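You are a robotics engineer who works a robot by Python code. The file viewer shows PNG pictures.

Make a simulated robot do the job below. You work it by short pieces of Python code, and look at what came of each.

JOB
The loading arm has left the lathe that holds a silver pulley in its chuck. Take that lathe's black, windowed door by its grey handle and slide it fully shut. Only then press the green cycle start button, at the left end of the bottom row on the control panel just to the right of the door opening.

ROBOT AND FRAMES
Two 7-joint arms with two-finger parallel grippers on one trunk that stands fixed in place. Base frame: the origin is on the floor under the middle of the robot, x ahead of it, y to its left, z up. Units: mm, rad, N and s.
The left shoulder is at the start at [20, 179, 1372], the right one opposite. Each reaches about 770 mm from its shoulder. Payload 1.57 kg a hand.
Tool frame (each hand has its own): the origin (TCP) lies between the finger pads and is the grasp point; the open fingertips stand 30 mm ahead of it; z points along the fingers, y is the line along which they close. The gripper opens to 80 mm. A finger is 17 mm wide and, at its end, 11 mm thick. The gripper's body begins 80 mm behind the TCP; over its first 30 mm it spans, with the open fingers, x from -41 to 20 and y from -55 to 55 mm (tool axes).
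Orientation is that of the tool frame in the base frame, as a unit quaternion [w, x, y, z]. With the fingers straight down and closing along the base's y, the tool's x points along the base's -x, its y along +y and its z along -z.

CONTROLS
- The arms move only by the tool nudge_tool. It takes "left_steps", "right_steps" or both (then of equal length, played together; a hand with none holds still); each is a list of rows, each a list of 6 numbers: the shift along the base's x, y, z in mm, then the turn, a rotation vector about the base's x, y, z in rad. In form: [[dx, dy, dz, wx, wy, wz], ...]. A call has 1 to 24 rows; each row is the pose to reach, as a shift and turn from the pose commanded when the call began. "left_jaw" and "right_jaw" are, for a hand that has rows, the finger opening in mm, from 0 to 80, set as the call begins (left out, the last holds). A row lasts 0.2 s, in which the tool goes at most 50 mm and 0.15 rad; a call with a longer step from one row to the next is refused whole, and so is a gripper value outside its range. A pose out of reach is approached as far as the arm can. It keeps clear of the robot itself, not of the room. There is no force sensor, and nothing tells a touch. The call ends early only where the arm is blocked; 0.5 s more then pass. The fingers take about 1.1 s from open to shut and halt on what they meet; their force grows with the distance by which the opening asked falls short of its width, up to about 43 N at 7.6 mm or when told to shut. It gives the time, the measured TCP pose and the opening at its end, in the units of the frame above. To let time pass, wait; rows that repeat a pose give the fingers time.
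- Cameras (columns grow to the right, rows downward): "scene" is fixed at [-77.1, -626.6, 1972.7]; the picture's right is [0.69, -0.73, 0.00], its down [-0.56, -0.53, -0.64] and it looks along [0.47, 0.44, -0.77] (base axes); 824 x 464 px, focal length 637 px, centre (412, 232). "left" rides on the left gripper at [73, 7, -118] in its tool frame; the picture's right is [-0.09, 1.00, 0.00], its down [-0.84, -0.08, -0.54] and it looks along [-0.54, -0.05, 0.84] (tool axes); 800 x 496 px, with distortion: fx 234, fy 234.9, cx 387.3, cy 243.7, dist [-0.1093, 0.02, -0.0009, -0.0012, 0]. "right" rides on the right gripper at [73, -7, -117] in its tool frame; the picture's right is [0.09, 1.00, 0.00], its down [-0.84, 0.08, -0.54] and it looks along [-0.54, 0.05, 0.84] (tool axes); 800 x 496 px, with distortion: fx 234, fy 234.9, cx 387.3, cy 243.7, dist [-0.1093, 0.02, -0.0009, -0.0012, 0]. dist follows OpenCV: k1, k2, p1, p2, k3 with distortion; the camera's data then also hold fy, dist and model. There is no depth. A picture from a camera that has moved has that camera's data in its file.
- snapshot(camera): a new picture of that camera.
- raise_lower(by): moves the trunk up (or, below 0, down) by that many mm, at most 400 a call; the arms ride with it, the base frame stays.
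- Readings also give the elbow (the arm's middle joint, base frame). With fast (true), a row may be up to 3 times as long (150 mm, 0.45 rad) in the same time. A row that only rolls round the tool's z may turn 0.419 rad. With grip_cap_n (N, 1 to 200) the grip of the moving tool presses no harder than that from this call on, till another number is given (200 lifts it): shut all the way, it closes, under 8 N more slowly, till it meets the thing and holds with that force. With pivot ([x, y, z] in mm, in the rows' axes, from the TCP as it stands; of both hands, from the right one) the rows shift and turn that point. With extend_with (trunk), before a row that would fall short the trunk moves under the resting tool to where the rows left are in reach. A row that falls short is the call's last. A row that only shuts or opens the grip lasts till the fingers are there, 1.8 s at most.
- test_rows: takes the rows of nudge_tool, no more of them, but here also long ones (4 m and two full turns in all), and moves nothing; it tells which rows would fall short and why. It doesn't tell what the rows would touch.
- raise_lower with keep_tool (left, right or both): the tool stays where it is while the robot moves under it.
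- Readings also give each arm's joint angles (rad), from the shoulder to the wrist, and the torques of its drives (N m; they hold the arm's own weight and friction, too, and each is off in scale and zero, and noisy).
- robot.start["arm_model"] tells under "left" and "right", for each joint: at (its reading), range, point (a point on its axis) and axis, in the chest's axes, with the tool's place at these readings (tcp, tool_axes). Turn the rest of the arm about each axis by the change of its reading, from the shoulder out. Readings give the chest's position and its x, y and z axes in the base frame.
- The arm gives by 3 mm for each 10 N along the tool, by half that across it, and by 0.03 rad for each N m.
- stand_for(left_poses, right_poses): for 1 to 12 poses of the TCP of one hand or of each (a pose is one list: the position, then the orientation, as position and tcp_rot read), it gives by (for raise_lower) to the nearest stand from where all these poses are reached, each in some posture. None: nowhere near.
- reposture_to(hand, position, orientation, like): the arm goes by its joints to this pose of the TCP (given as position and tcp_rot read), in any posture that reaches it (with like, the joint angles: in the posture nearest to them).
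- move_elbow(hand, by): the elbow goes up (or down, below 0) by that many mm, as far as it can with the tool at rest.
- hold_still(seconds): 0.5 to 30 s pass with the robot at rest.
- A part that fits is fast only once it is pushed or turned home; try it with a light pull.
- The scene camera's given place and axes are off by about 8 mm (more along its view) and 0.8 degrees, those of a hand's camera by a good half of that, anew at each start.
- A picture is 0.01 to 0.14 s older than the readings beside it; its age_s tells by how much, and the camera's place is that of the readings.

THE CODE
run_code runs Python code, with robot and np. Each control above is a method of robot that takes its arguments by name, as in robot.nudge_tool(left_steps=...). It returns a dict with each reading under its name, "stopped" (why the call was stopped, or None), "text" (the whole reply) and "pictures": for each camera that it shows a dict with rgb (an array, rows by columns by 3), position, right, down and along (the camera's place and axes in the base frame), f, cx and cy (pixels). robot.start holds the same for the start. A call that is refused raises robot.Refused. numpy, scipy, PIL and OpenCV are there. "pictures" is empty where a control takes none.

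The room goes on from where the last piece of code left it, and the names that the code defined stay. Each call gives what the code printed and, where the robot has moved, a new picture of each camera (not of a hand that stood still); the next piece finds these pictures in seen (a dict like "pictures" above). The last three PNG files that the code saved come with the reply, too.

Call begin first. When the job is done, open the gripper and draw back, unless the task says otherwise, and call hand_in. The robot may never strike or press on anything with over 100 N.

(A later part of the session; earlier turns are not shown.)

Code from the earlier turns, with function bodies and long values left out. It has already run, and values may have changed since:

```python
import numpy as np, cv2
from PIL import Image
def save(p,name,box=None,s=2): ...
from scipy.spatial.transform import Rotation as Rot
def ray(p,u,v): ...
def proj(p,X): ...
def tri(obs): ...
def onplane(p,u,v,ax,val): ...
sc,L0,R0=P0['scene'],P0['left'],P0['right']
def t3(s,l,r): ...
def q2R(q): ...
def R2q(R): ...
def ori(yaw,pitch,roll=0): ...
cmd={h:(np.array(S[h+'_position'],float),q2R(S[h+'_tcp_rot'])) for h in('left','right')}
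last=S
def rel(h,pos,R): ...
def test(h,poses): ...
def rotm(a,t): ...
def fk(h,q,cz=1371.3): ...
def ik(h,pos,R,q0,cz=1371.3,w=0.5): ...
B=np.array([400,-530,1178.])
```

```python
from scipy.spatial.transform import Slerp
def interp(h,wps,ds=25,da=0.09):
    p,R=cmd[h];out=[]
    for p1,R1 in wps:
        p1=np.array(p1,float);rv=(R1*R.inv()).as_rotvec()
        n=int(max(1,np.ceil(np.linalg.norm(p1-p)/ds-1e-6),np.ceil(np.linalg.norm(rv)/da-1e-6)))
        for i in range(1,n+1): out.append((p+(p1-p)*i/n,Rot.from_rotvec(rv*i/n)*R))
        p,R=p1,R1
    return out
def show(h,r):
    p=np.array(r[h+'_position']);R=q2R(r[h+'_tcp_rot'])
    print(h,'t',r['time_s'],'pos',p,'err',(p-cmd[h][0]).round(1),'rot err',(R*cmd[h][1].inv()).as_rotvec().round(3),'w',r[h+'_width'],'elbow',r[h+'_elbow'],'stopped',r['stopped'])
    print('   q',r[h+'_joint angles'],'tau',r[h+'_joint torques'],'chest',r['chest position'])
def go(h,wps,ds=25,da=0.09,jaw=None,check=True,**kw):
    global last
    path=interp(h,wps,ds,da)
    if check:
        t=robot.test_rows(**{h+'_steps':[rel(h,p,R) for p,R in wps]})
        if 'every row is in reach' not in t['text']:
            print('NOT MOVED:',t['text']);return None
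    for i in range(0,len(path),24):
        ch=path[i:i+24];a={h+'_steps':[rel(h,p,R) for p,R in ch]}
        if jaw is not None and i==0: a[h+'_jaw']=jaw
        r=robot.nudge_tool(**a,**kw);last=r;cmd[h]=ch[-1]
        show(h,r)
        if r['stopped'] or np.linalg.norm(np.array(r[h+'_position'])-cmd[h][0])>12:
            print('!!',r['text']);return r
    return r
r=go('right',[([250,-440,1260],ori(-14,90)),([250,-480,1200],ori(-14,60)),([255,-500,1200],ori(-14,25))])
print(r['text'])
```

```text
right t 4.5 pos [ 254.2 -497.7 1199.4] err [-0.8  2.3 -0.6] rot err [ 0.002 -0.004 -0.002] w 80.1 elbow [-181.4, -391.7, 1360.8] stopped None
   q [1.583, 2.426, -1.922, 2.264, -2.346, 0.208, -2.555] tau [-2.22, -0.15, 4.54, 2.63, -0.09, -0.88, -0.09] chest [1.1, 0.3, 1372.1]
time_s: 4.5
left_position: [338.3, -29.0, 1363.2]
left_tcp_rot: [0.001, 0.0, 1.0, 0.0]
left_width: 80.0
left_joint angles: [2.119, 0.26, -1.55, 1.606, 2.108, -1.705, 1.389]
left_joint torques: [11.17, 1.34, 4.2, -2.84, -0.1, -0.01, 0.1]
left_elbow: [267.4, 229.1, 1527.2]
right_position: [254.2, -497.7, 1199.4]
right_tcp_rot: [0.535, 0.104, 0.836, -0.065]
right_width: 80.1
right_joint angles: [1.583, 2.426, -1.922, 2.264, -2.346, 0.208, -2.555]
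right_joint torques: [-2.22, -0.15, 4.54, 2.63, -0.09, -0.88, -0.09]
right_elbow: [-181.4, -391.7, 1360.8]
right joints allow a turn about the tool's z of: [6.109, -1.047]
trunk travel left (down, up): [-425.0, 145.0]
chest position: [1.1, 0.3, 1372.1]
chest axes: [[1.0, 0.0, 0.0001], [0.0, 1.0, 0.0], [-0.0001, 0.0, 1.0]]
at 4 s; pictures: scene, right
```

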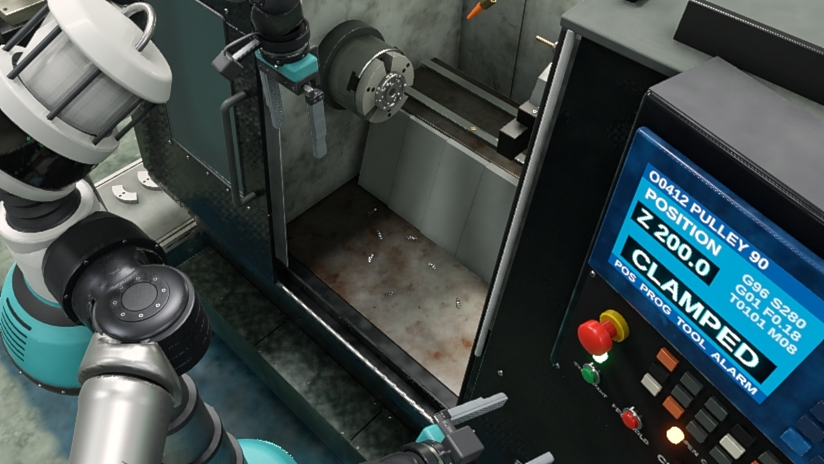

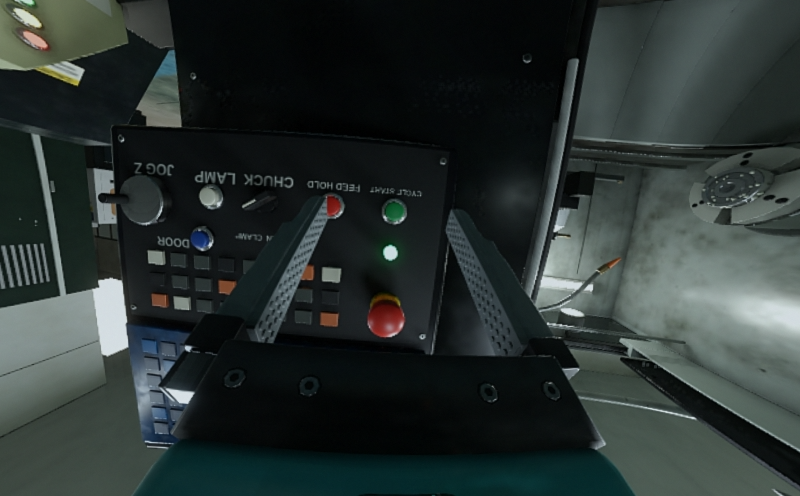

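```python
R1=seen['right'];SC1=seen['scene']
Rg=ori(-40,40);zg=Rg.as_matrix()[:,2];H=np.array([375,270,1100.])
print(H-120*zg)
r=go('left',[([290,-29,1230],ori(0,90)),([270,100,1120],ori(-20,85)),([275,300,1140],ori(-35,70)),(H-120*zg,Rg)])
```

```text
[ 304.58110934  329.08846518 1177.13451316]
NOT MOVED: left hand would fall short: row 3 (row 3: joint 4 at its end (1 is at the shoulder); short by 151.0 mm and 0.279 rad; another posture of the arm reaches the last pose; with extend_with the robot looks for a place from which the rows are in reach)
at 4 s; pictures: scene
```

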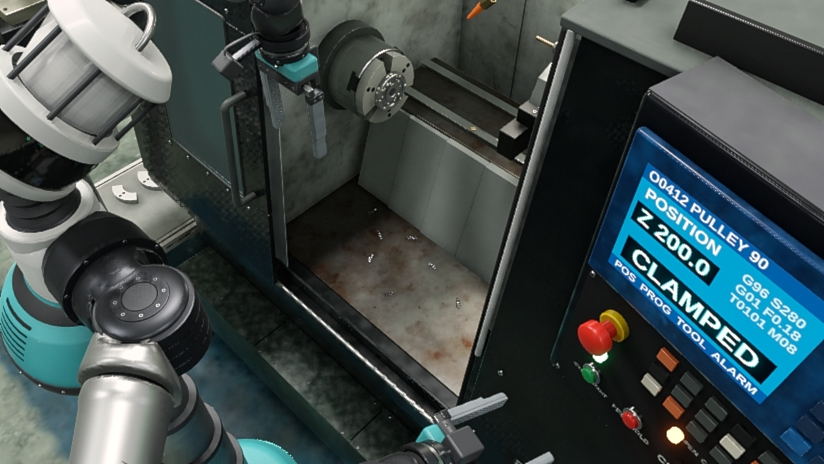

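```python
for yaw,pit in ((-40,40),(-35,45),(-40,50),(-35,55)):
  Rg=ori(yaw,pit);zg=Rg.as_matrix()[:,2]
  for route in ([([300,-29,1250],ori(0,90)),([285,320,1180],ori(-25,90))],[([295,-29,1340],ori(0,90)),([285,340,1300],ori(-25,90))]):
    print(yaw,pit,end=' ')
    test('left',route+[(H-120*zg,Rg),(H,Rg)]+[(H+[0,-d,0],Rg) for d in (100,200,300,400,500,560,580,600)])
```

```text
-40 40 every row is in reach
-40 40 every row is in reach
-35 45 left hand would fall short: row 12 (row 12: joint 2 at its end (1 is at the shoulder); short by 14.0 mm and 0.0 rad; no clear posture reaches the last pose from here; it does with the tool turned by [-0.157, 0.105, -0.192] rad about the base axes; with extend_with the robot looks for a place from which the rows are in reach)
-35 45 left hand would fall short: row 12 (row 12: joint 2 at its end (1 is at the shoulder); short by 14.0 mm and 0.0 rad; no clear posture reaches the last pose from here; it does with the tool turned by [-0.157, 0.105, -0.192] rad about the base axes; with extend_with the robot looks for a place from which the rows are in reach)
-40 50 left hand would fall short: row 12 (row 12: joint 2 at its end (1 is at the shoulder); short by 11.0 mm and 0.0 rad; no clear posture reaches the last pose from here; it does with the tool turned by [-0.157, 0.122, -0.175] rad about the base axes; with extend_with the robot looks for a place from which the rows are in reach)
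-40 50 left hand would fall short: row 12 (row 12: joint 2 at its end (1 is at the shoulder); short by 12.0 mm and 0.0 rad; no clear posture reaches the last pose from here; it does with the tool turned by [-0.157, 0.122, -0.175] rad about the base axes; with extend_with the robot looks for a place from which the rows are in reach)
-35 55 left hand would fall short: row 11, 12 (row 11: joint 2 at its end (1 is at the shoulder); short by 10.0 mm and 0.0 rad; no clear posture reaches the last pose from here; it does with the tool turned by [-0.175, 0.122, -0.157] rad about the base axes; with extend_with the robot looks for a place from which the rows are in reach)
-35 55 left hand would fall short: row 11, 12 (row 11: joint 2 at its end (1 is at the shoulder); short by 9.0 mm and 0.0 rad; no clear posture reaches the last pose from here; it does with the tool turned by [-0.175, 0.122, -0.157] rad about the base axes; with extend_with the robot looks for a place from which the rows are in reach)
at 4 s; pictures: scene
```

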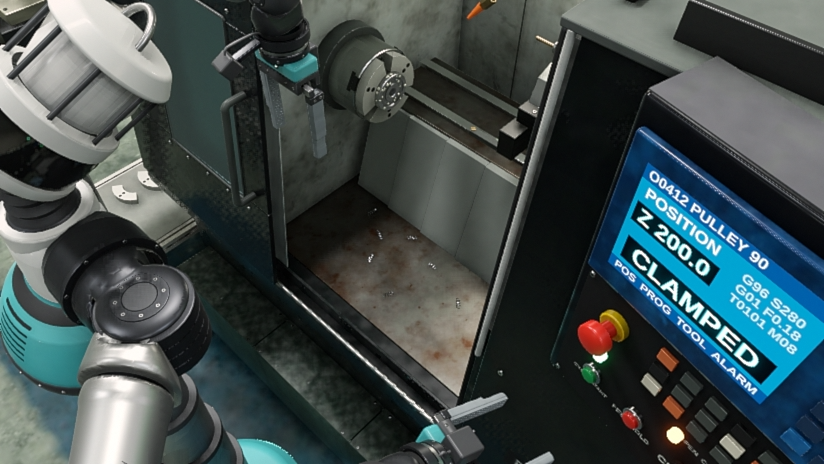

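```python
Rg=ori(-40,40);zg=Rg.as_matrix()[:,2]
r=go('left',[([295,-29,1340],ori(0,90)),([285,340,1300],ori(-25,90))])
La=robot.snapshot(camera='left')['pictures']['left'];save(La,'La.png')
r=go('left',[(H-140*zg,Rg)])
Lb=robot.snapshot(camera='left')['pictures']['left'];save(Lb,'Lb.png')
```

```text
left t 8.5 pos [ 283.6  341.2 1300.2] err [-1.4  1.2  0.2] rot err [-0.005  0.005  0.001] w 80.0 elbow [75.7, 465.8, 1393.6] stopped None
   q [1.984, 1.463, -1.487, 2.042, 1.859, -1.986, 0.209] tau [5.74, -4.18, 4.07, -0.98, -0.18, -0.02, 0.19] chest [0.1, -0.4, 1367.6]
left t 11.1 pos [ 294.2  338.7 1192.7] err [ 1.4 -0.2  2.7] rot err [-0.002  0.004  0.005] w 80.0 elbow [-99.1, 437.5, 1305.3] stopped None
   q [2.011, 2.147, -1.981, 2.199, 1.913, -0.983, -0.745] tau [0.7, -3.86, 4.62, 0.89, 0.19, 0.44, 0.13] chest [-0.9, -0.8, 1372.3]
at 11 s; pictures: scene, left, La.png, Lb.png
```

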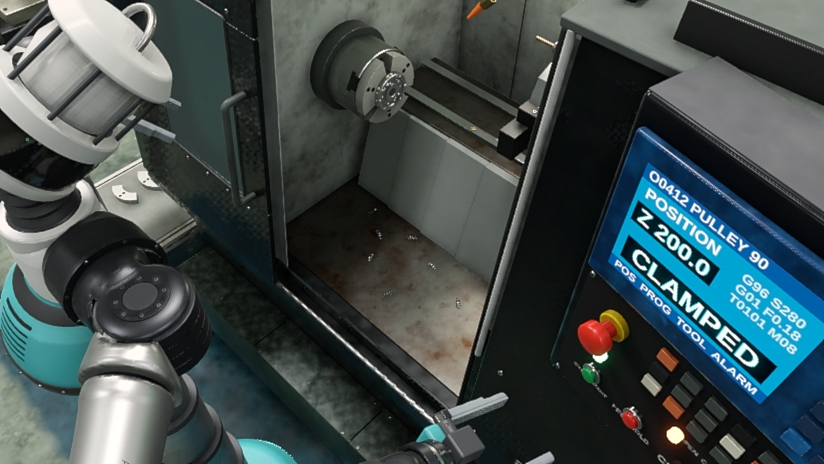

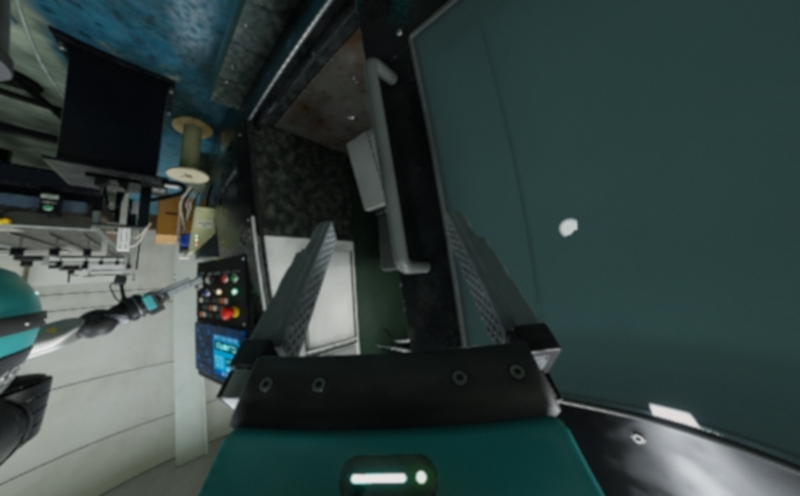

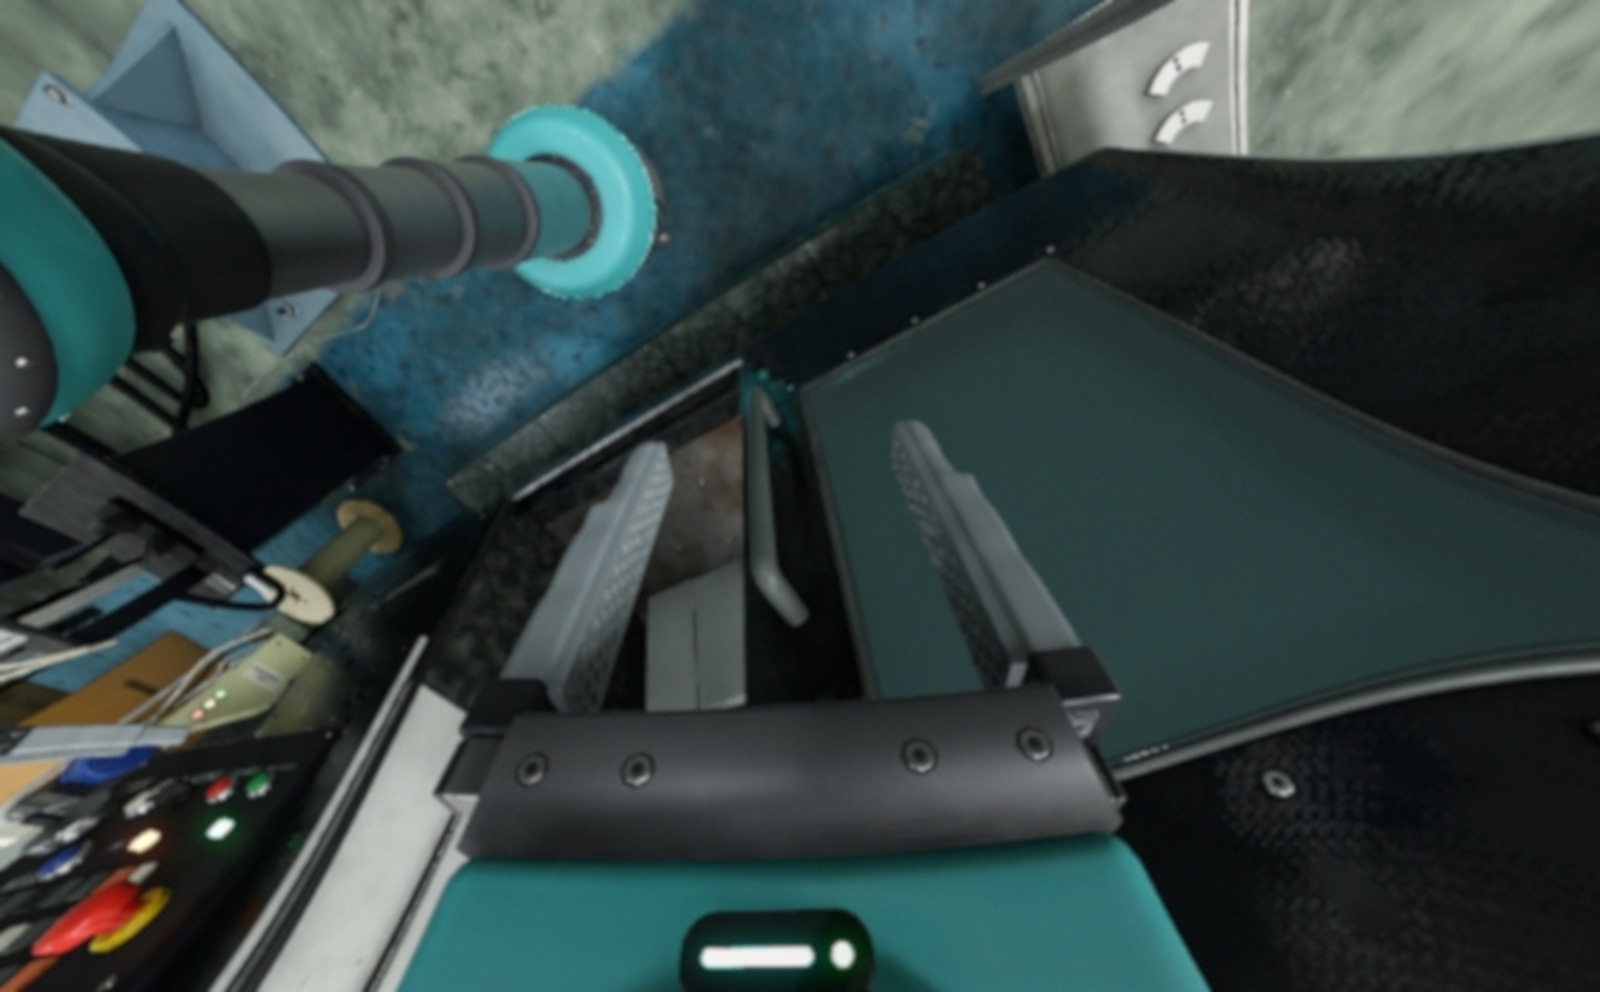

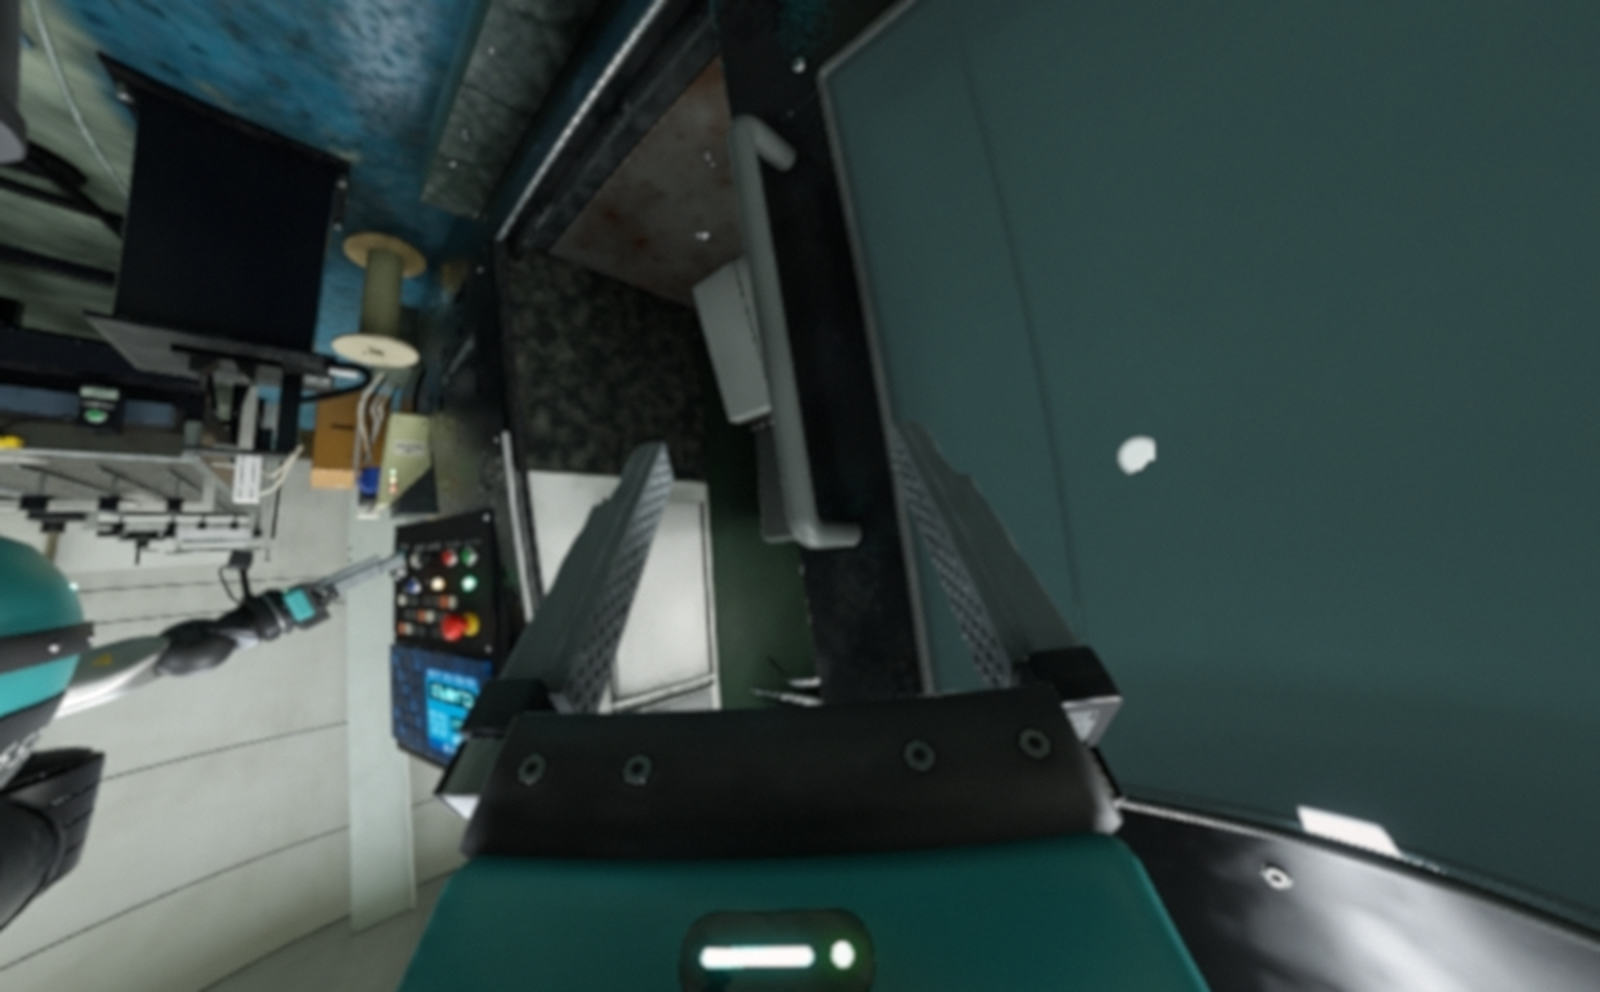

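```python
def T(*o): return tri([(p,u/2,v/2) for p,u,v in o])
print('upper foot',T((L0,1192,447),(La,797,617),(Lb,853,535)))
print('lower foot',T((L0,1043,320),(La,774,421),(Lb,787,159)))
print('upper corner',T((L0,1208,388),(La,765,577),(Lb,806,532)))
print('lower corner',T((L0,1050,284),(La,757,395),(Lb,744,126)))
print('door screw top',T((L0,1457,623),(La,1278,783),(Lb,1276,878)))
print('window top corner',T((L0,1435,592),(La,1115,778),(Lb,1118,802)))
print('window low corner',T((La,803,392),(Lb,823,73)))
print('screw low',T((La,790,387),(Lb,799,65)))
print('strip',T((L0,505,395),(La,422,638),(Lb,505,433)))
print('strip w/R1',T((L0,505,395),(La,422,638),(Lb,505,433),(R1,573*2,60*2),(R0,759,402)))
print('openLR',T((L0,603,305),(La,514,499),(Lb,500,240)))
print('green',T((L0,216,484),(La,258,781),(Lb,469,556)),T((R0,517,463),(R1,394*2,211*2)))
def crop(p,box,s,name,gamma=0.6):
    a=(255*(p['rgb']/255.)**gamma).astype(np.uint8)
    im=Image.fromarray(a).crop(box);im.resize((im.width*s,im.height*s),Image.BICUBIC).save(name)
crop(Lb,(330,30,490,300),4,'a.png');crop(La,(330,160,490,340),6,'b.png');crop(L0,(480,120,680,260),6,'c.png')
```

```text
upper foot (array([ 435.3,  268.9, 1205.3]), [1.2, 0.8, 1.7])
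lower foot (array([403.5, 268.7, 958.3]), [1.7, 1.5, 0.2])
upper corner (array([ 392.7,  267.3, 1202.4]), [2.7, 1.7, 1.4])
lower corner (array([365.5, 268.9, 959.7]), [0.7, 1.3, 1.8])
door screw top (array([ 500.6,  442.9, 1342.4]), [52.1, 20.9, 39.7])
window top corner (array([ 480.,  391., 1330.]), [29.9, 12.6, 24.6])
window low corner (array([405. , 304.3, 912.2]), [0.6, 0.6])
screw low (array([395.2, 292.9, 903.8]), [0.6, 0.6])
strip (array([ 417.3, -334.8, 1008.4]), [2.6, 1.6, 2.0])
strip w/R1 (array([ 414.8, -339.7, 1002.2]), [7.1, 3.8, 5.9, 8.2, 8.7])
openLR (array([ 391.2, -316.1,  692.3]), [0.5, 2.3, 2.5])
green (array([ 403.8, -504.5, 1192.2]), [1.0, 1.9, 1.5]) (array([ 396.2, -525.3, 1183.9]), [3.4, 3.4])
at 11 s; pictures: a.png, b.png, c.png
```

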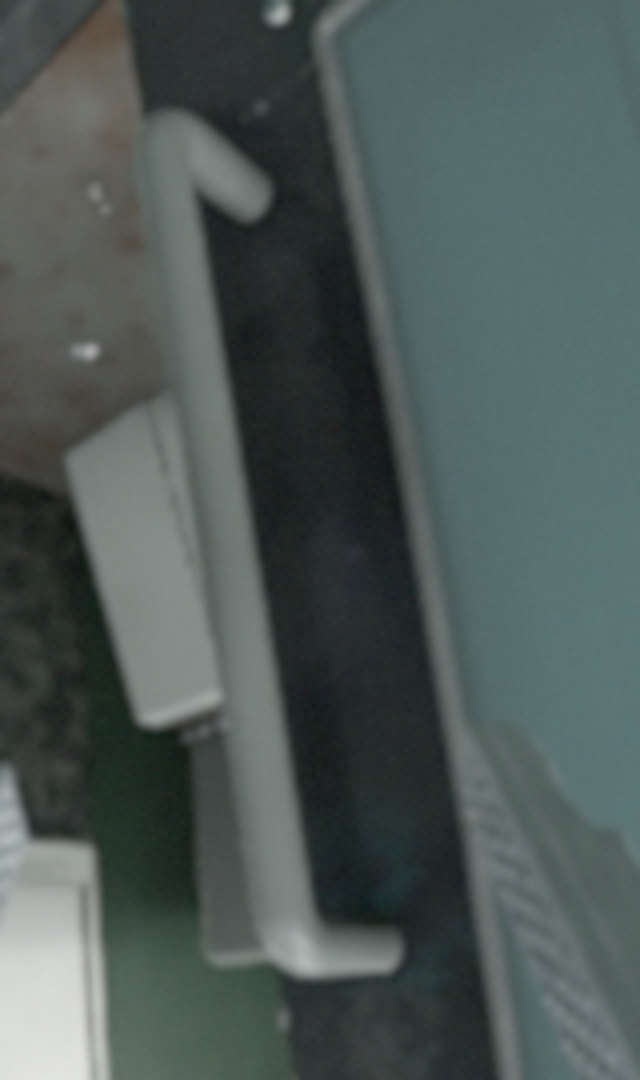

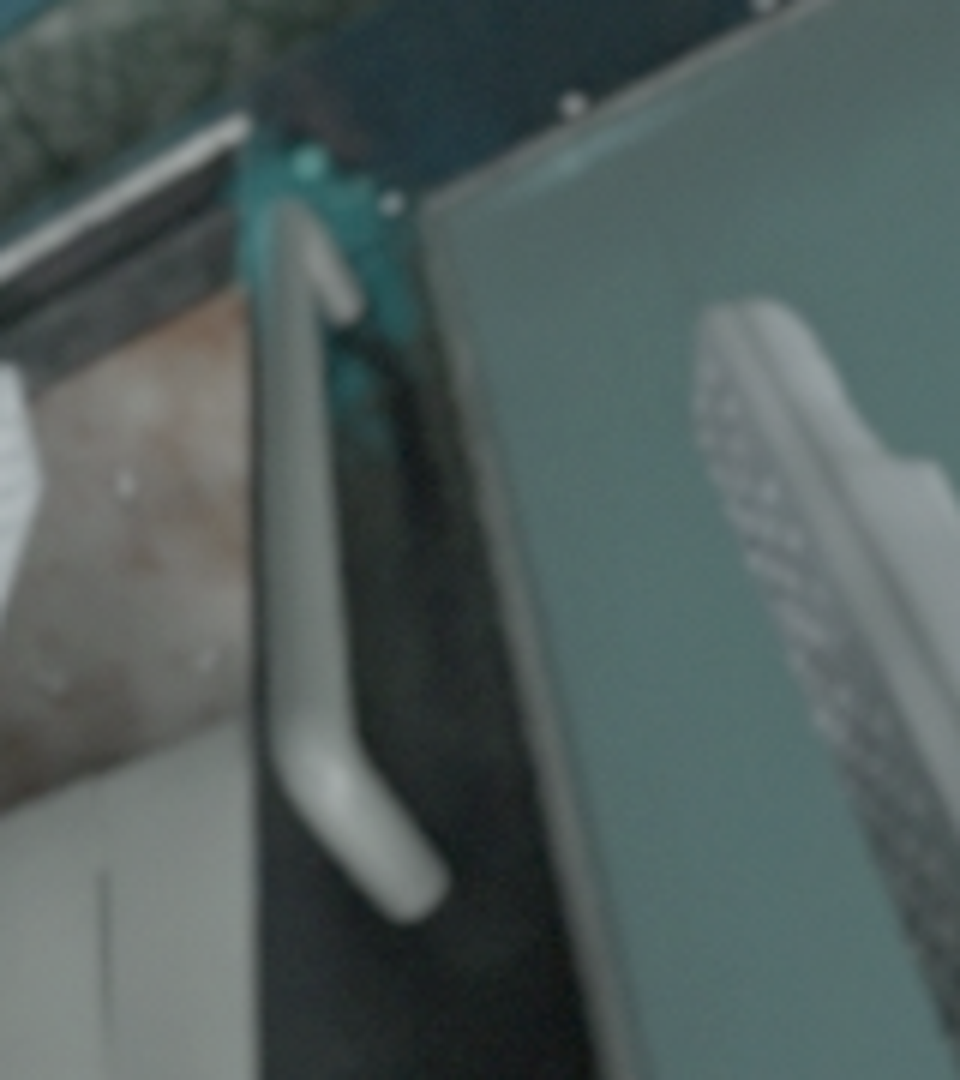

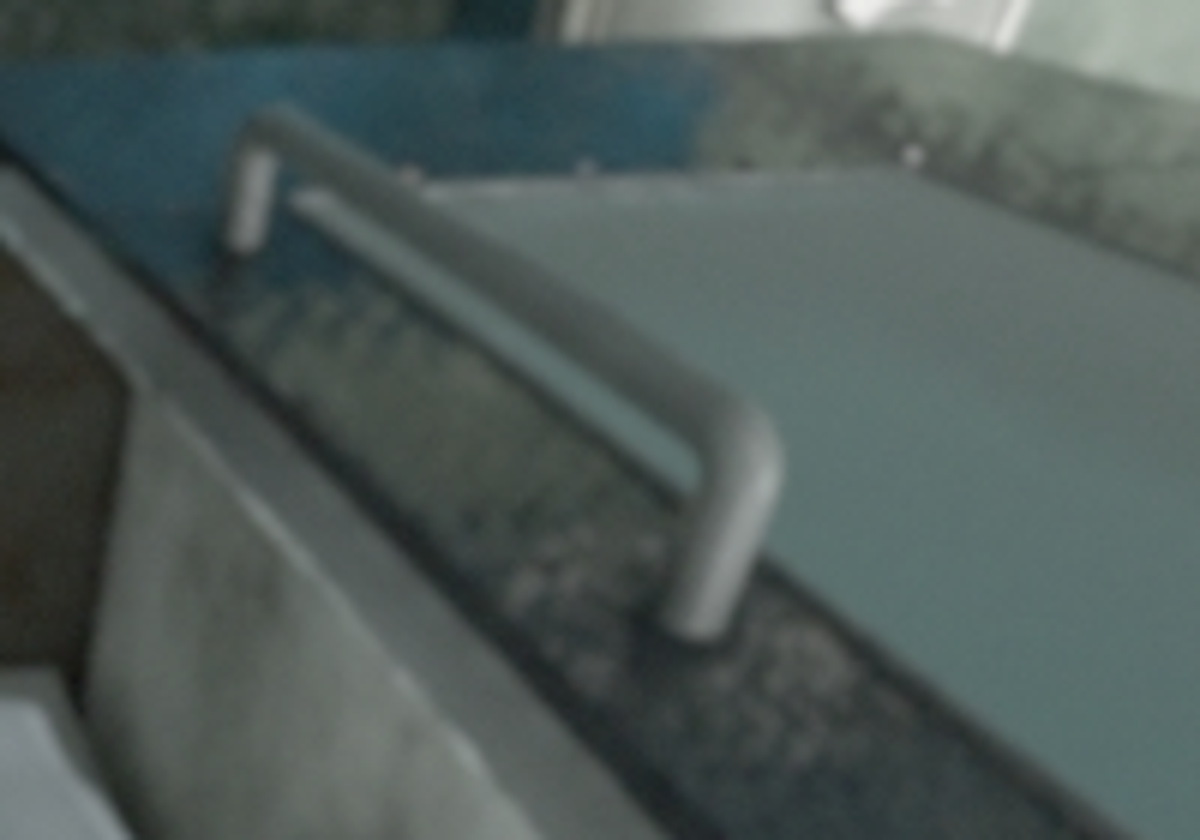

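```python
def ridge(p,a,b,n=20,w=5):
    g=cv2.GaussianBlur(p['rgb'].astype(np.float32).mean(2),(0,0),0.7)
    a=np.array(a,float);b=np.array(b,float);d=(b-a)/np.linalg.norm(b-a);nn=np.array([-d[1],d[0]]);out=[]
    from scipy.ndimage import map_coordinates
    s=np.linspace(-w,w,20*w+1)
    for t in np.linspace(.05,.95,n):
        c=a+(b-a)*t;P=c+s[:,None]*nn
        v=map_coordinates(g,[P[:,1],P[:,0]],order=3);out.append(P[v.argmax()])
    return np.array(out)
def lineplane(p,uv):
    D=np.array([ray(p,u,v)[1] for u,v in uv]);n=np.linalg.svd(D)[2][-1]
    res=D@n;k=np.abs(res)<2*res.std()+1e-5;n=np.linalg.svd(D[k])[2][-1]
    return n,np.array(p['position']),(D[k]@n).std()
pl=[]
for nm,p,a,b in (('L0',L0,(470,136),(303,153)),('La',La,(370,181),(257,249)),('Lb',Lb,(333,1),(251,119)),('R0',R0,(540,176),(389,158)),('sc',seen['scene'],(280,286),(425,415))):
    uv=ridge(p,a,b);n,o,e=lineplane(p,uv);d=np.cross(n,[0,0,1]);d/=d[1]
    print(nm,'dx/dy',d[0].round(4),'res',e.round(4));pl.append((n,o))
for y in (230,-320):
    A=np.array([[n[0],n[2]] for n,o in pl[:3]]);b=np.array([n@o-n[1]*y for n,o in pl[:3]])
    print(y,np.linalg.lstsq(A,b,rcond=None)[0])
print('screws',T((L0,1264,291),(La,1050,250)),T((L0,1155,295),(La,915,320)),T((L0,1098,299),(La,851,355)))
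print(T((La,1278,783),(Lb,1276,878)))
```

```text
L0 dx/dy -0.0033 res 0.0008
La dx/dy 0.0009 res 0.0002
Lb dx/dy 0.0011 res 0.0001
R0 dx/dy 0.0028 res 0.0005
sc dx/dy 0.0047 res 0.0002
230 [395.07052902 666.01658885]
-320 [397.92035292 655.86426168]
screws (array([397. , 604.3, 900.6]), [0.8, 0.8]) (array([397. , 449.5, 898.5]), [0.7, 0.7]) (array([398.3, 371. , 899.1]), [0.0, 0.0])
(array([ 448.2,  449.1, 1356.8]), [0.5, 0.5])
at 11 s; pictures: none, as the robot has not moved
```

```python
bd=np.array([0.118,0,0.993]);H=np.array([378.5,268.5,1100.])
zt=ori(-40,40).as_matrix()[:,2];yt=np.cross(bd,zt);yt/=np.linalg.norm(yt);xt=np.cross(yt,zt)
Rg=Rot.from_matrix(np.stack([xt,yt,zt],1));print(Rg.as_matrix().round(3))
G=H-10*zt
test('left',[(H-65*zt,Rg),(G,Rg)]+[(G+[0,-d,0],Rg) for d in (100,200,300,400,500,540,560,580,590,600)])
r=go('left',[(H-65*zt,Rg)],ds=15,jaw=44)
Lc=robot.snapshot(camera='left')['pictures']['left']
def overlay(p,pts,box,s,name,gamma=0.6):
    a=(255*(p['rgb']/255.)**gamma).astype(np.uint8)
    im=Image.fromarray(a).crop(box);a=np.array(im.resize((im.width*s,im.height*s),Image.BICUBIC))
    for u,v in proj(p,np.array(pts)):
        cv2.circle(a,(int((u+.5-box[0])*s),int((v+.5-box[1])*s)),3,(255,0,0),-1)
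    Image.fromarray(a).save(name)
overlay(Lc,[H+bd*t for t in range(-140,110,20)],(280,60,500,360),4,'a.png')
```

```text
[[-0.55   0.595  0.587]
 [ 0.341  0.801 -0.492]
 [-0.763 -0.071 -0.643]]
every row is in reach
left t 12.7 pos [ 339.9  301.  1143.7] err [-0.5  0.5  1.9] rot err [-0.001  0.004 -0.003] w 43.8 elbow [-42.8, 460.2, 1322.8] stopped None
   q [2.005, 1.916, -2.25, 2.166, 1.787, -0.661, -0.555] tau [2.44, -4.32, 4.64, 0.8, 0.08, 0.67, 0.1] chest [-1.2, -0.9, 1372.0]
at 13 s; pictures: scene, left, a.png
```

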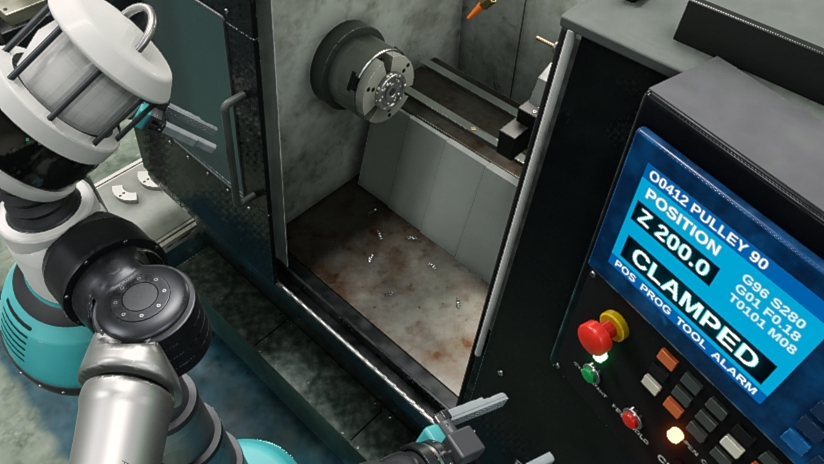

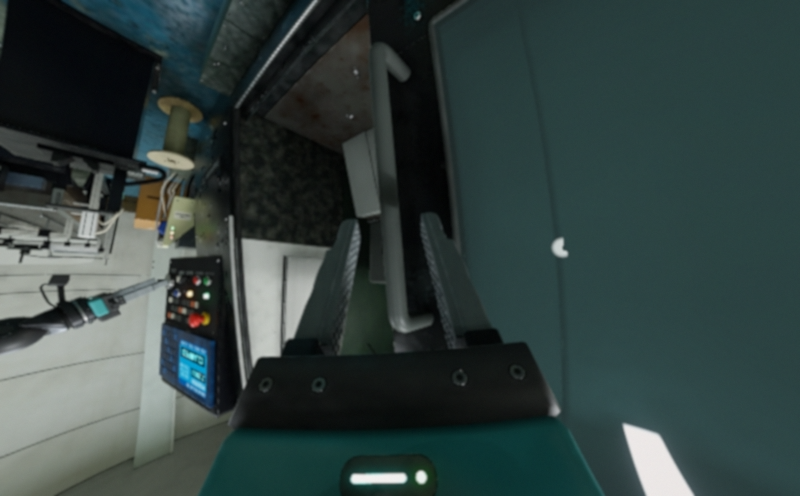

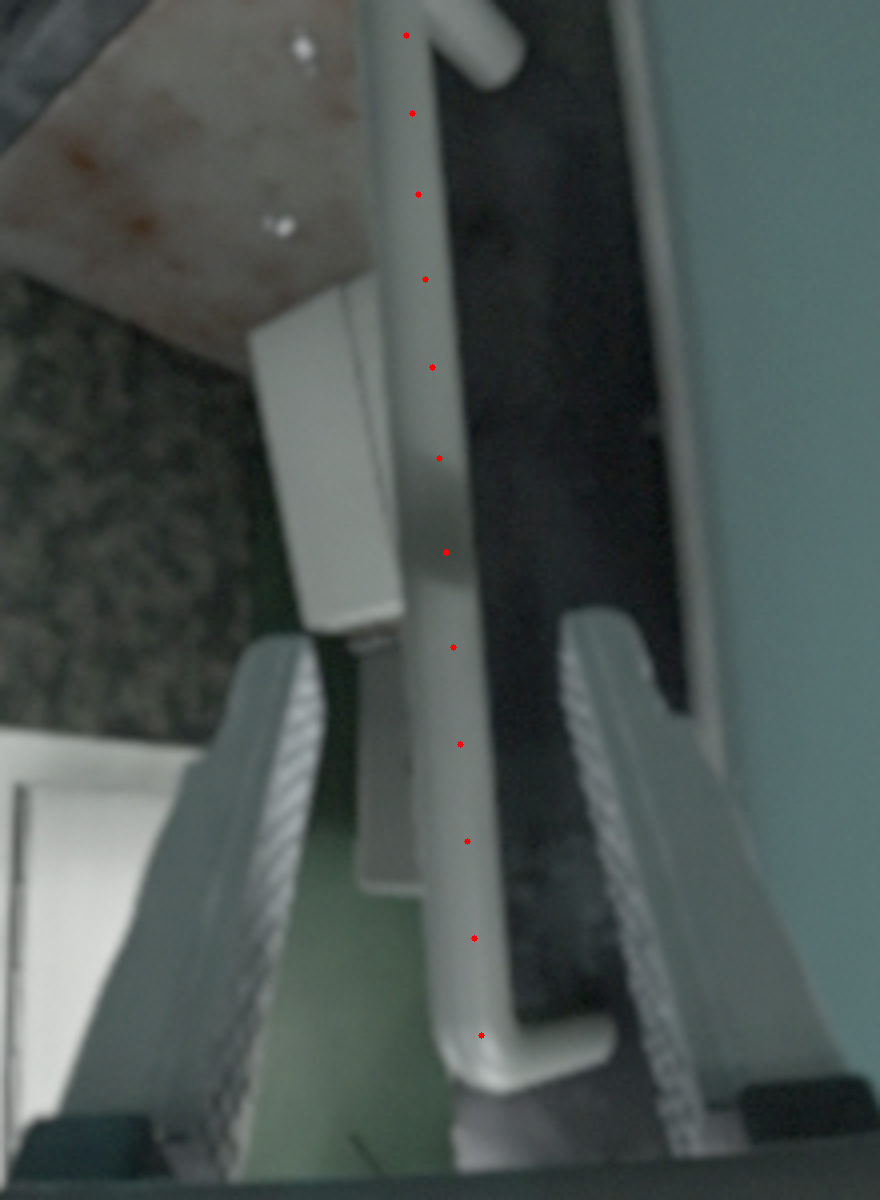

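```python
def toolpts(r,h,P): return np.array(r[h+'_position'])+q2R(r[h+'_tcp_rot']).apply(P)
fp=[[x,y,30] for x in (8.5,-8.5) for y in (-33,-22,22,33)]
print((proj(Lc,toolpts(last,'left',fp))+.5-[280,60])*4)
r=go('left',[(H-35*zt,Rg)],ds=10)
r=go('left',[(G+[0,-0.5,0],Rg)],ds=5)
Ld=robot.snapshot(camera='left')['pictures']['left']
overlay(Ld,[H+bd*t for t in range(-140,110,20)],(280,60,500,360),4,'a.png')
crop(robot.snapshot(camera='scene')['pictures']['scene'],(140,60,300,240),6,'b.png')
```

```text
[[253.94934013 606.91734165]
 [316.70353107 601.32548517]
 [572.91825422 579.89545637]
 [637.29937873 574.86552252]
 [271.55799745 692.06060932]
 [331.16564461 687.18971677]
 [574.10076411 667.79066393]
 [635.13016973 663.03190813]]
left t 13.7 pos [ 358.2  286.1 1124. ] err [0.2 0.4 1.5] rot err [-0.001  0.004 -0.003] w 43.8 elbow [-8.0, 469.1, 1341.3] stopped None
   q [1.909, 1.773, -2.292, 2.131, 1.777, -0.48, -0.518] tau [2.89, -3.07, 4.7, 0.88, -0.04, 0.6, 0.14] chest [0.3, -0.7, 1372.6]
left t 15.1 pos [ 373.5  273.4 1108.3] err [0.9 0.5 1.9] rot err [ 0.     0.004 -0.005] w 43.8 elbow [25.6, 472.0, 1355.0] stopped None
   q [1.813, 1.646, -2.293, 2.091, 1.761, -0.342, -0.468] tau [4.33, -1.86, 4.63, 0.54, -0.02, 0.6, 0.14] chest [0.1, -0.6, 1372.5]
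at 15 s; pictures: scene, left, a.png, b.png
```

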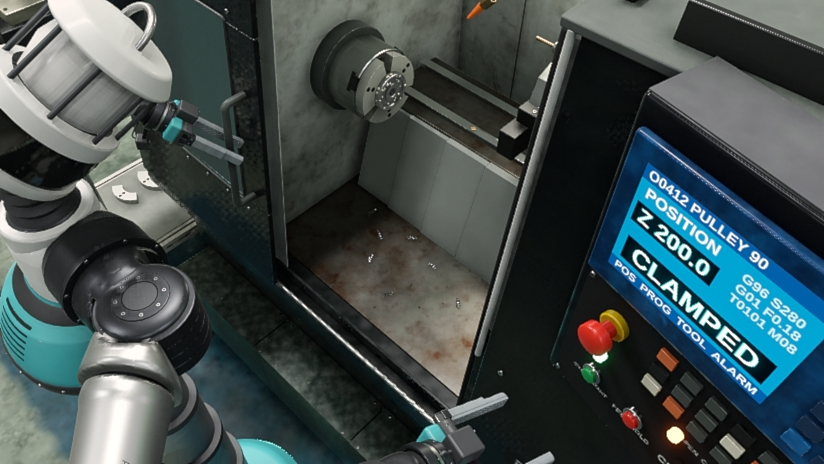

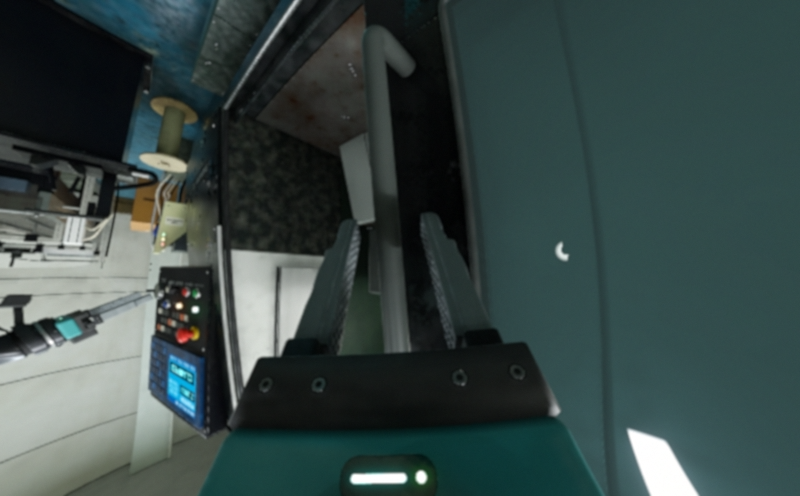

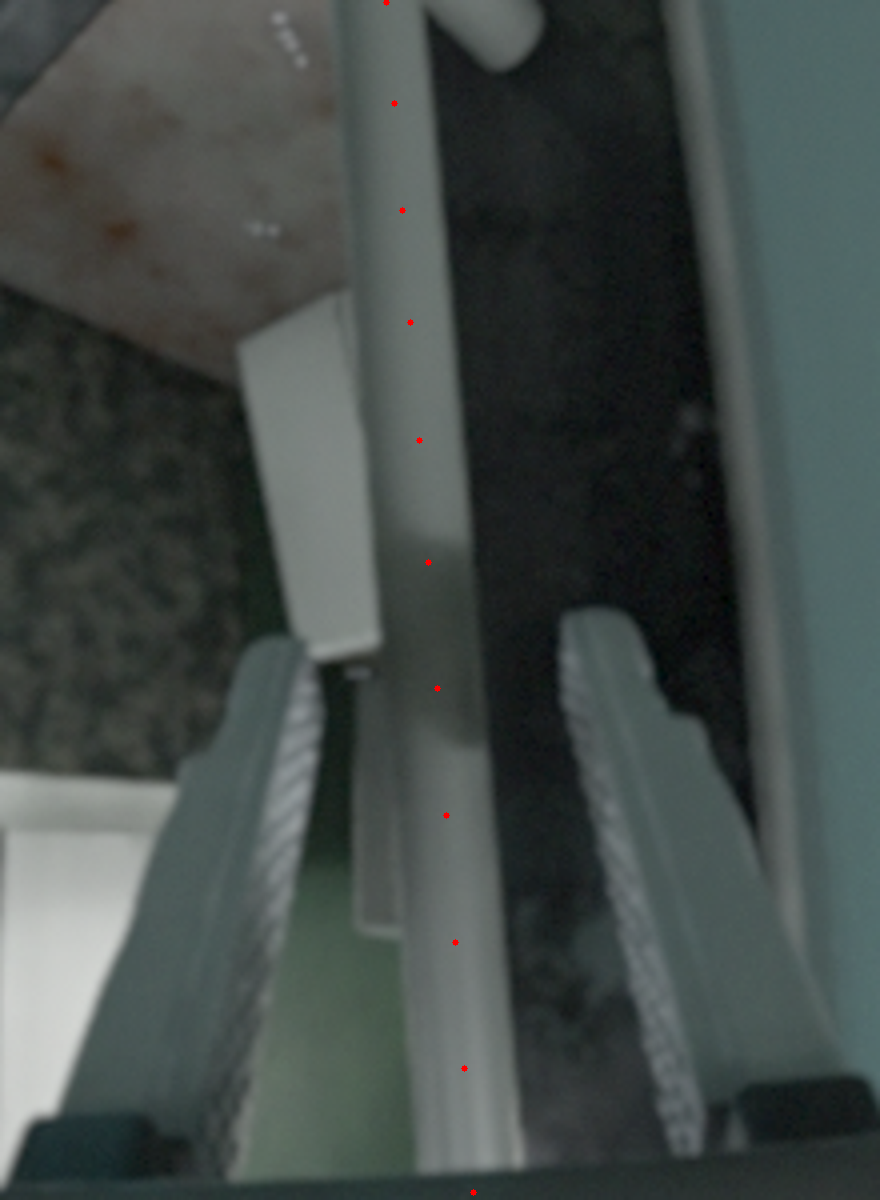

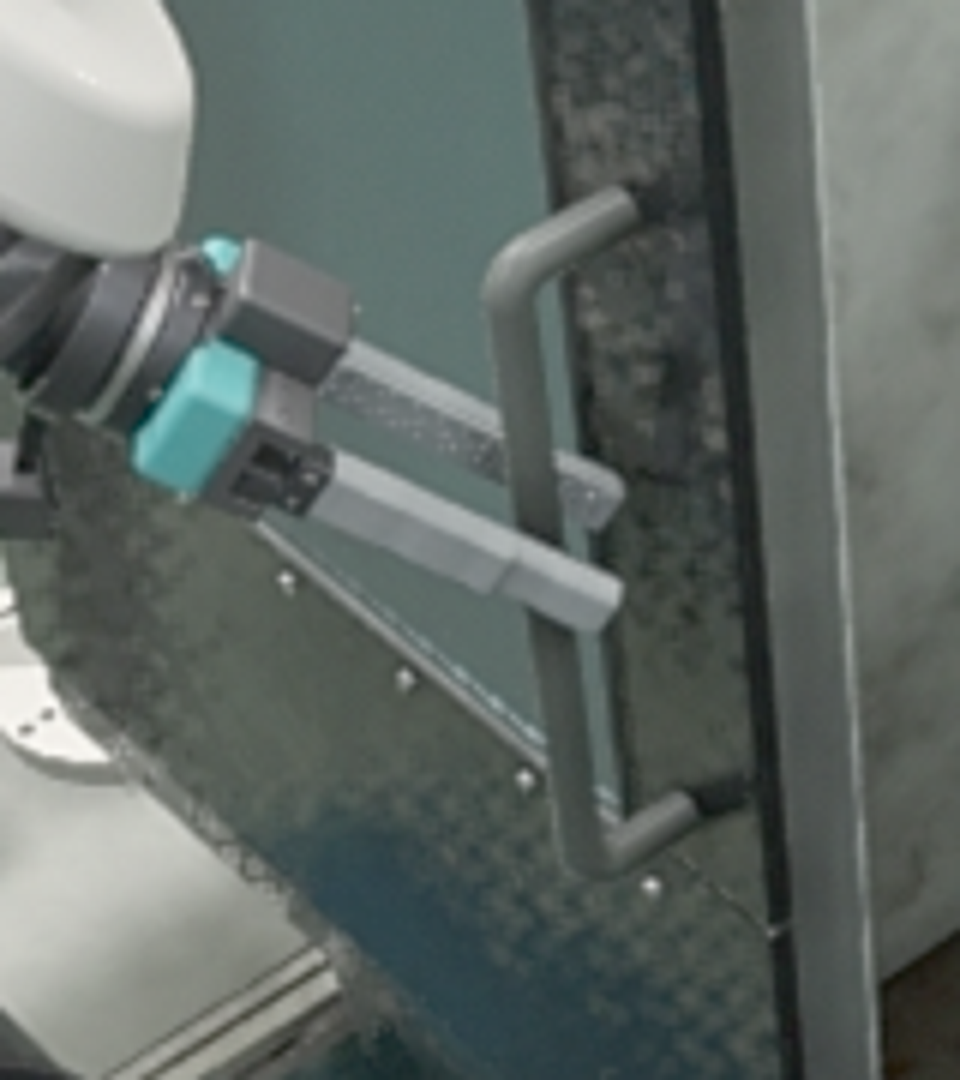

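```python
def jaw(h,w,n=5,**kw):
    global last
    r=robot.nudge_tool(**{h+'_steps':[[0]*6]*n,h+'_jaw':w},**kw);last=r;show(h,r);return r
r=jaw('left',0)
G0=cmd['left'][0].copy()
r=go('left',[(G0+[0,-10,0],Rg)],ds=3)
r=go('left',[(G0+[0,-30,0],Rg)],ds=5)
crop(robot.snapshot(camera='scene')['pictures']['scene'],(140,60,300,240),6,'b.png')
```

```text
left t 16.9 pos [ 373.   273.3 1108.3] err [0.4 0.4 1.9] rot err [-0.001  0.005 -0.001] w 15.8 elbow [24.6, 470.8, 1357.4] stopped None
   q [1.812, 1.648, -2.292, 2.093, 1.759, -0.342, -0.466] tau [4.39, -2.84, 4.35, 1.34, 0.24, 0.39, -0.08] chest [0.0, -0.5, 1372.5]
left t 18.1 pos [ 372.7  268.7 1107.1] err [0.1 5.8 0.7] rot err [0.001 0.007 0.002] w 15.8 elbow [26.8, 470.9, 1356.1] stopped None
   q [1.799, 1.639, -2.285, 2.11, 1.677, -0.332, -0.374] tau [4.14, -6.05, 4.33, 6.01, 0.59, 0.66, 0.15] chest [0.9, 1.2, 1374.4]
left t 19.3 pos [ 372.6  251.2 1107.7] err [-0.   8.3  1.3] rot err [0.    0.005 0.012] w 15.8 elbow [35.1, 470.8, 1357.8] stopped None
   q [1.778, 1.602, -2.281, 2.162, 1.424, -0.302, -0.096] tau [4.24, -5.35, 3.95, 6.39, 0.43, 1.24, 0.01] chest [1.2, 1.2, 1374.4]
at 19 s; pictures: scene, left, b.png
```

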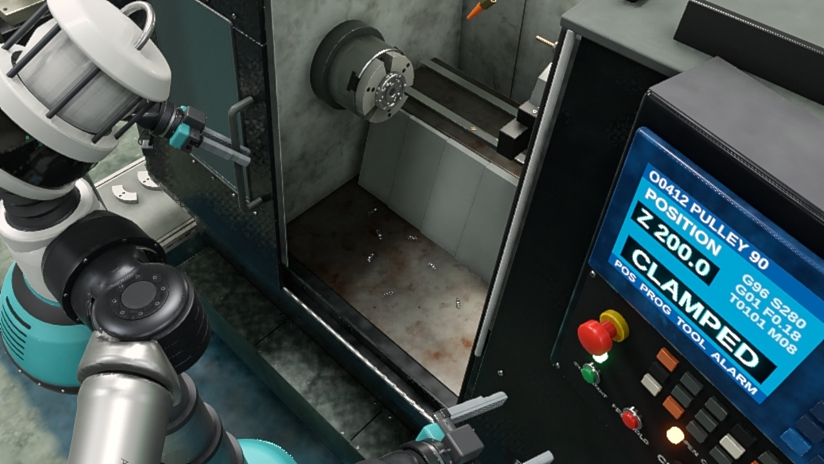

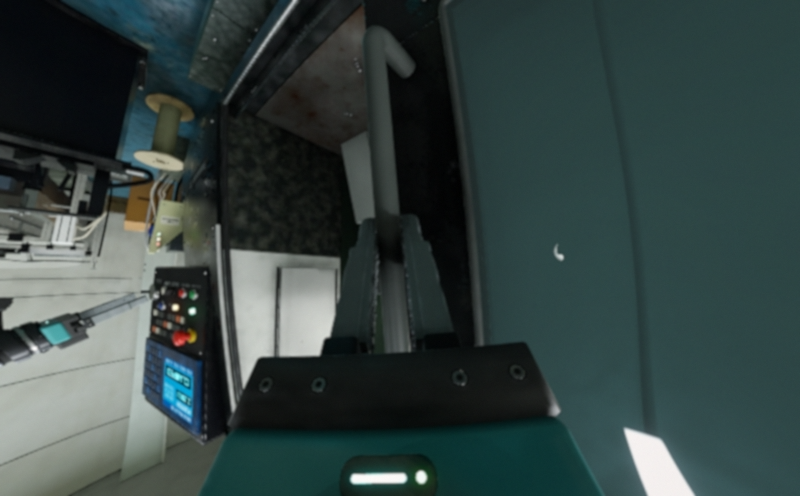

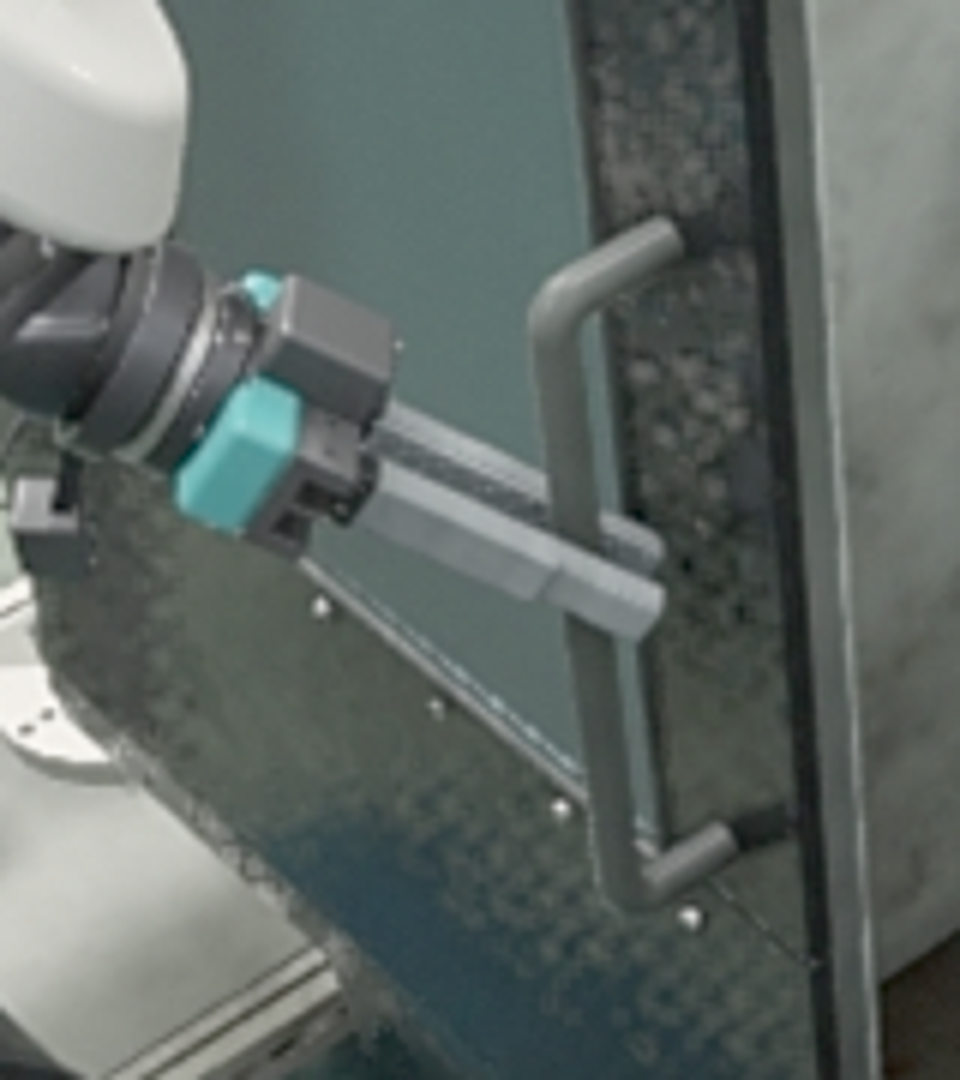

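```python
r=robot.hold_still(seconds=0.5);show('left',r)
for d in (80,140,200,260):
    r=go('left',[(G0+[0,-d,0],Rg)],ds=8)
    if r is None or r['stopped'] or np.linalg.norm(np.array(r['left_position'])-cmd['left'][0])>13: break
```

```text
left t 19.8 pos [ 372.6  251.2 1107.7] err [-0.   8.3  1.3] rot err [0.001 0.006 0.009] w 15.8 elbow [35.1, 470.8, 1357.8] stopped None
   q [1.778, 1.602, -2.281, 2.162, 1.428, -0.302, -0.099] tau [4.51, -6.18, 4.28, 6.54, 0.59, 1.18, -0.09] chest [1.2, 1.5, 1374.4]
left t 21.7 pos [ 373.2  199.5 1106.6] err [0.6 6.6 0.2] rot err [0.004 0.005 0.02 ] w 15.8 elbow [75.8, 466.0, 1358.4] stopped None
   q [1.663, 1.473, -2.21, 2.269, 0.74, -0.33, 0.658] tau [4.12, -5.49, 3.62, 6.1, 0.01, 2.26, -0.09] chest [1.1, 1.1, 1374.4]
left t 23.7 pos [ 373.   139.7 1106.7] err [0.4 6.8 0.3] rot err [0.004 0.005 0.02 ] w 15.8 elbow [118.9, 451.6, 1349.4] stopped None
   q [1.468, 1.293, -2.028, 2.346, 0.387, -0.517, 1.087] tau [6.13, -3.57, 4.05, 4.74, -0.19, 2.17, -0.09] chest [0.8, 0.8, 1374.4]
left t 25.7 pos [ 373.6   78.4 1106.5] err [1.  5.5 0.1] rot err [0.004 0.009 0.017] w 15.8 elbow [176.8, 422.7, 1329.2] stopped None
   q [1.365, 1.082, -1.92, 2.372, 0.293, -0.733, 1.257] tau [6.63, -4.06, 4.59, 4.0, -0.61, 2.21, -0.19] chest [0.7, 0.9, 1374.4]
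left t 27.8 pos [ 372.5   20.1 1106.1] err [-0.1  7.2 -0.3] rot err [0.005 0.006 0.018] w 15.8 elbow [223.6, 380.2, 1309.0] stopped None
   q [1.302, 0.85, -1.843, 2.346, 0.274, -0.927, 1.346] tau [7.81, -4.83, 4.39, 4.0, -0.61, 2.3, -0.11] chest [0.7, 1.1, 1374.4]
at 28 s; pictures: scene, left
```

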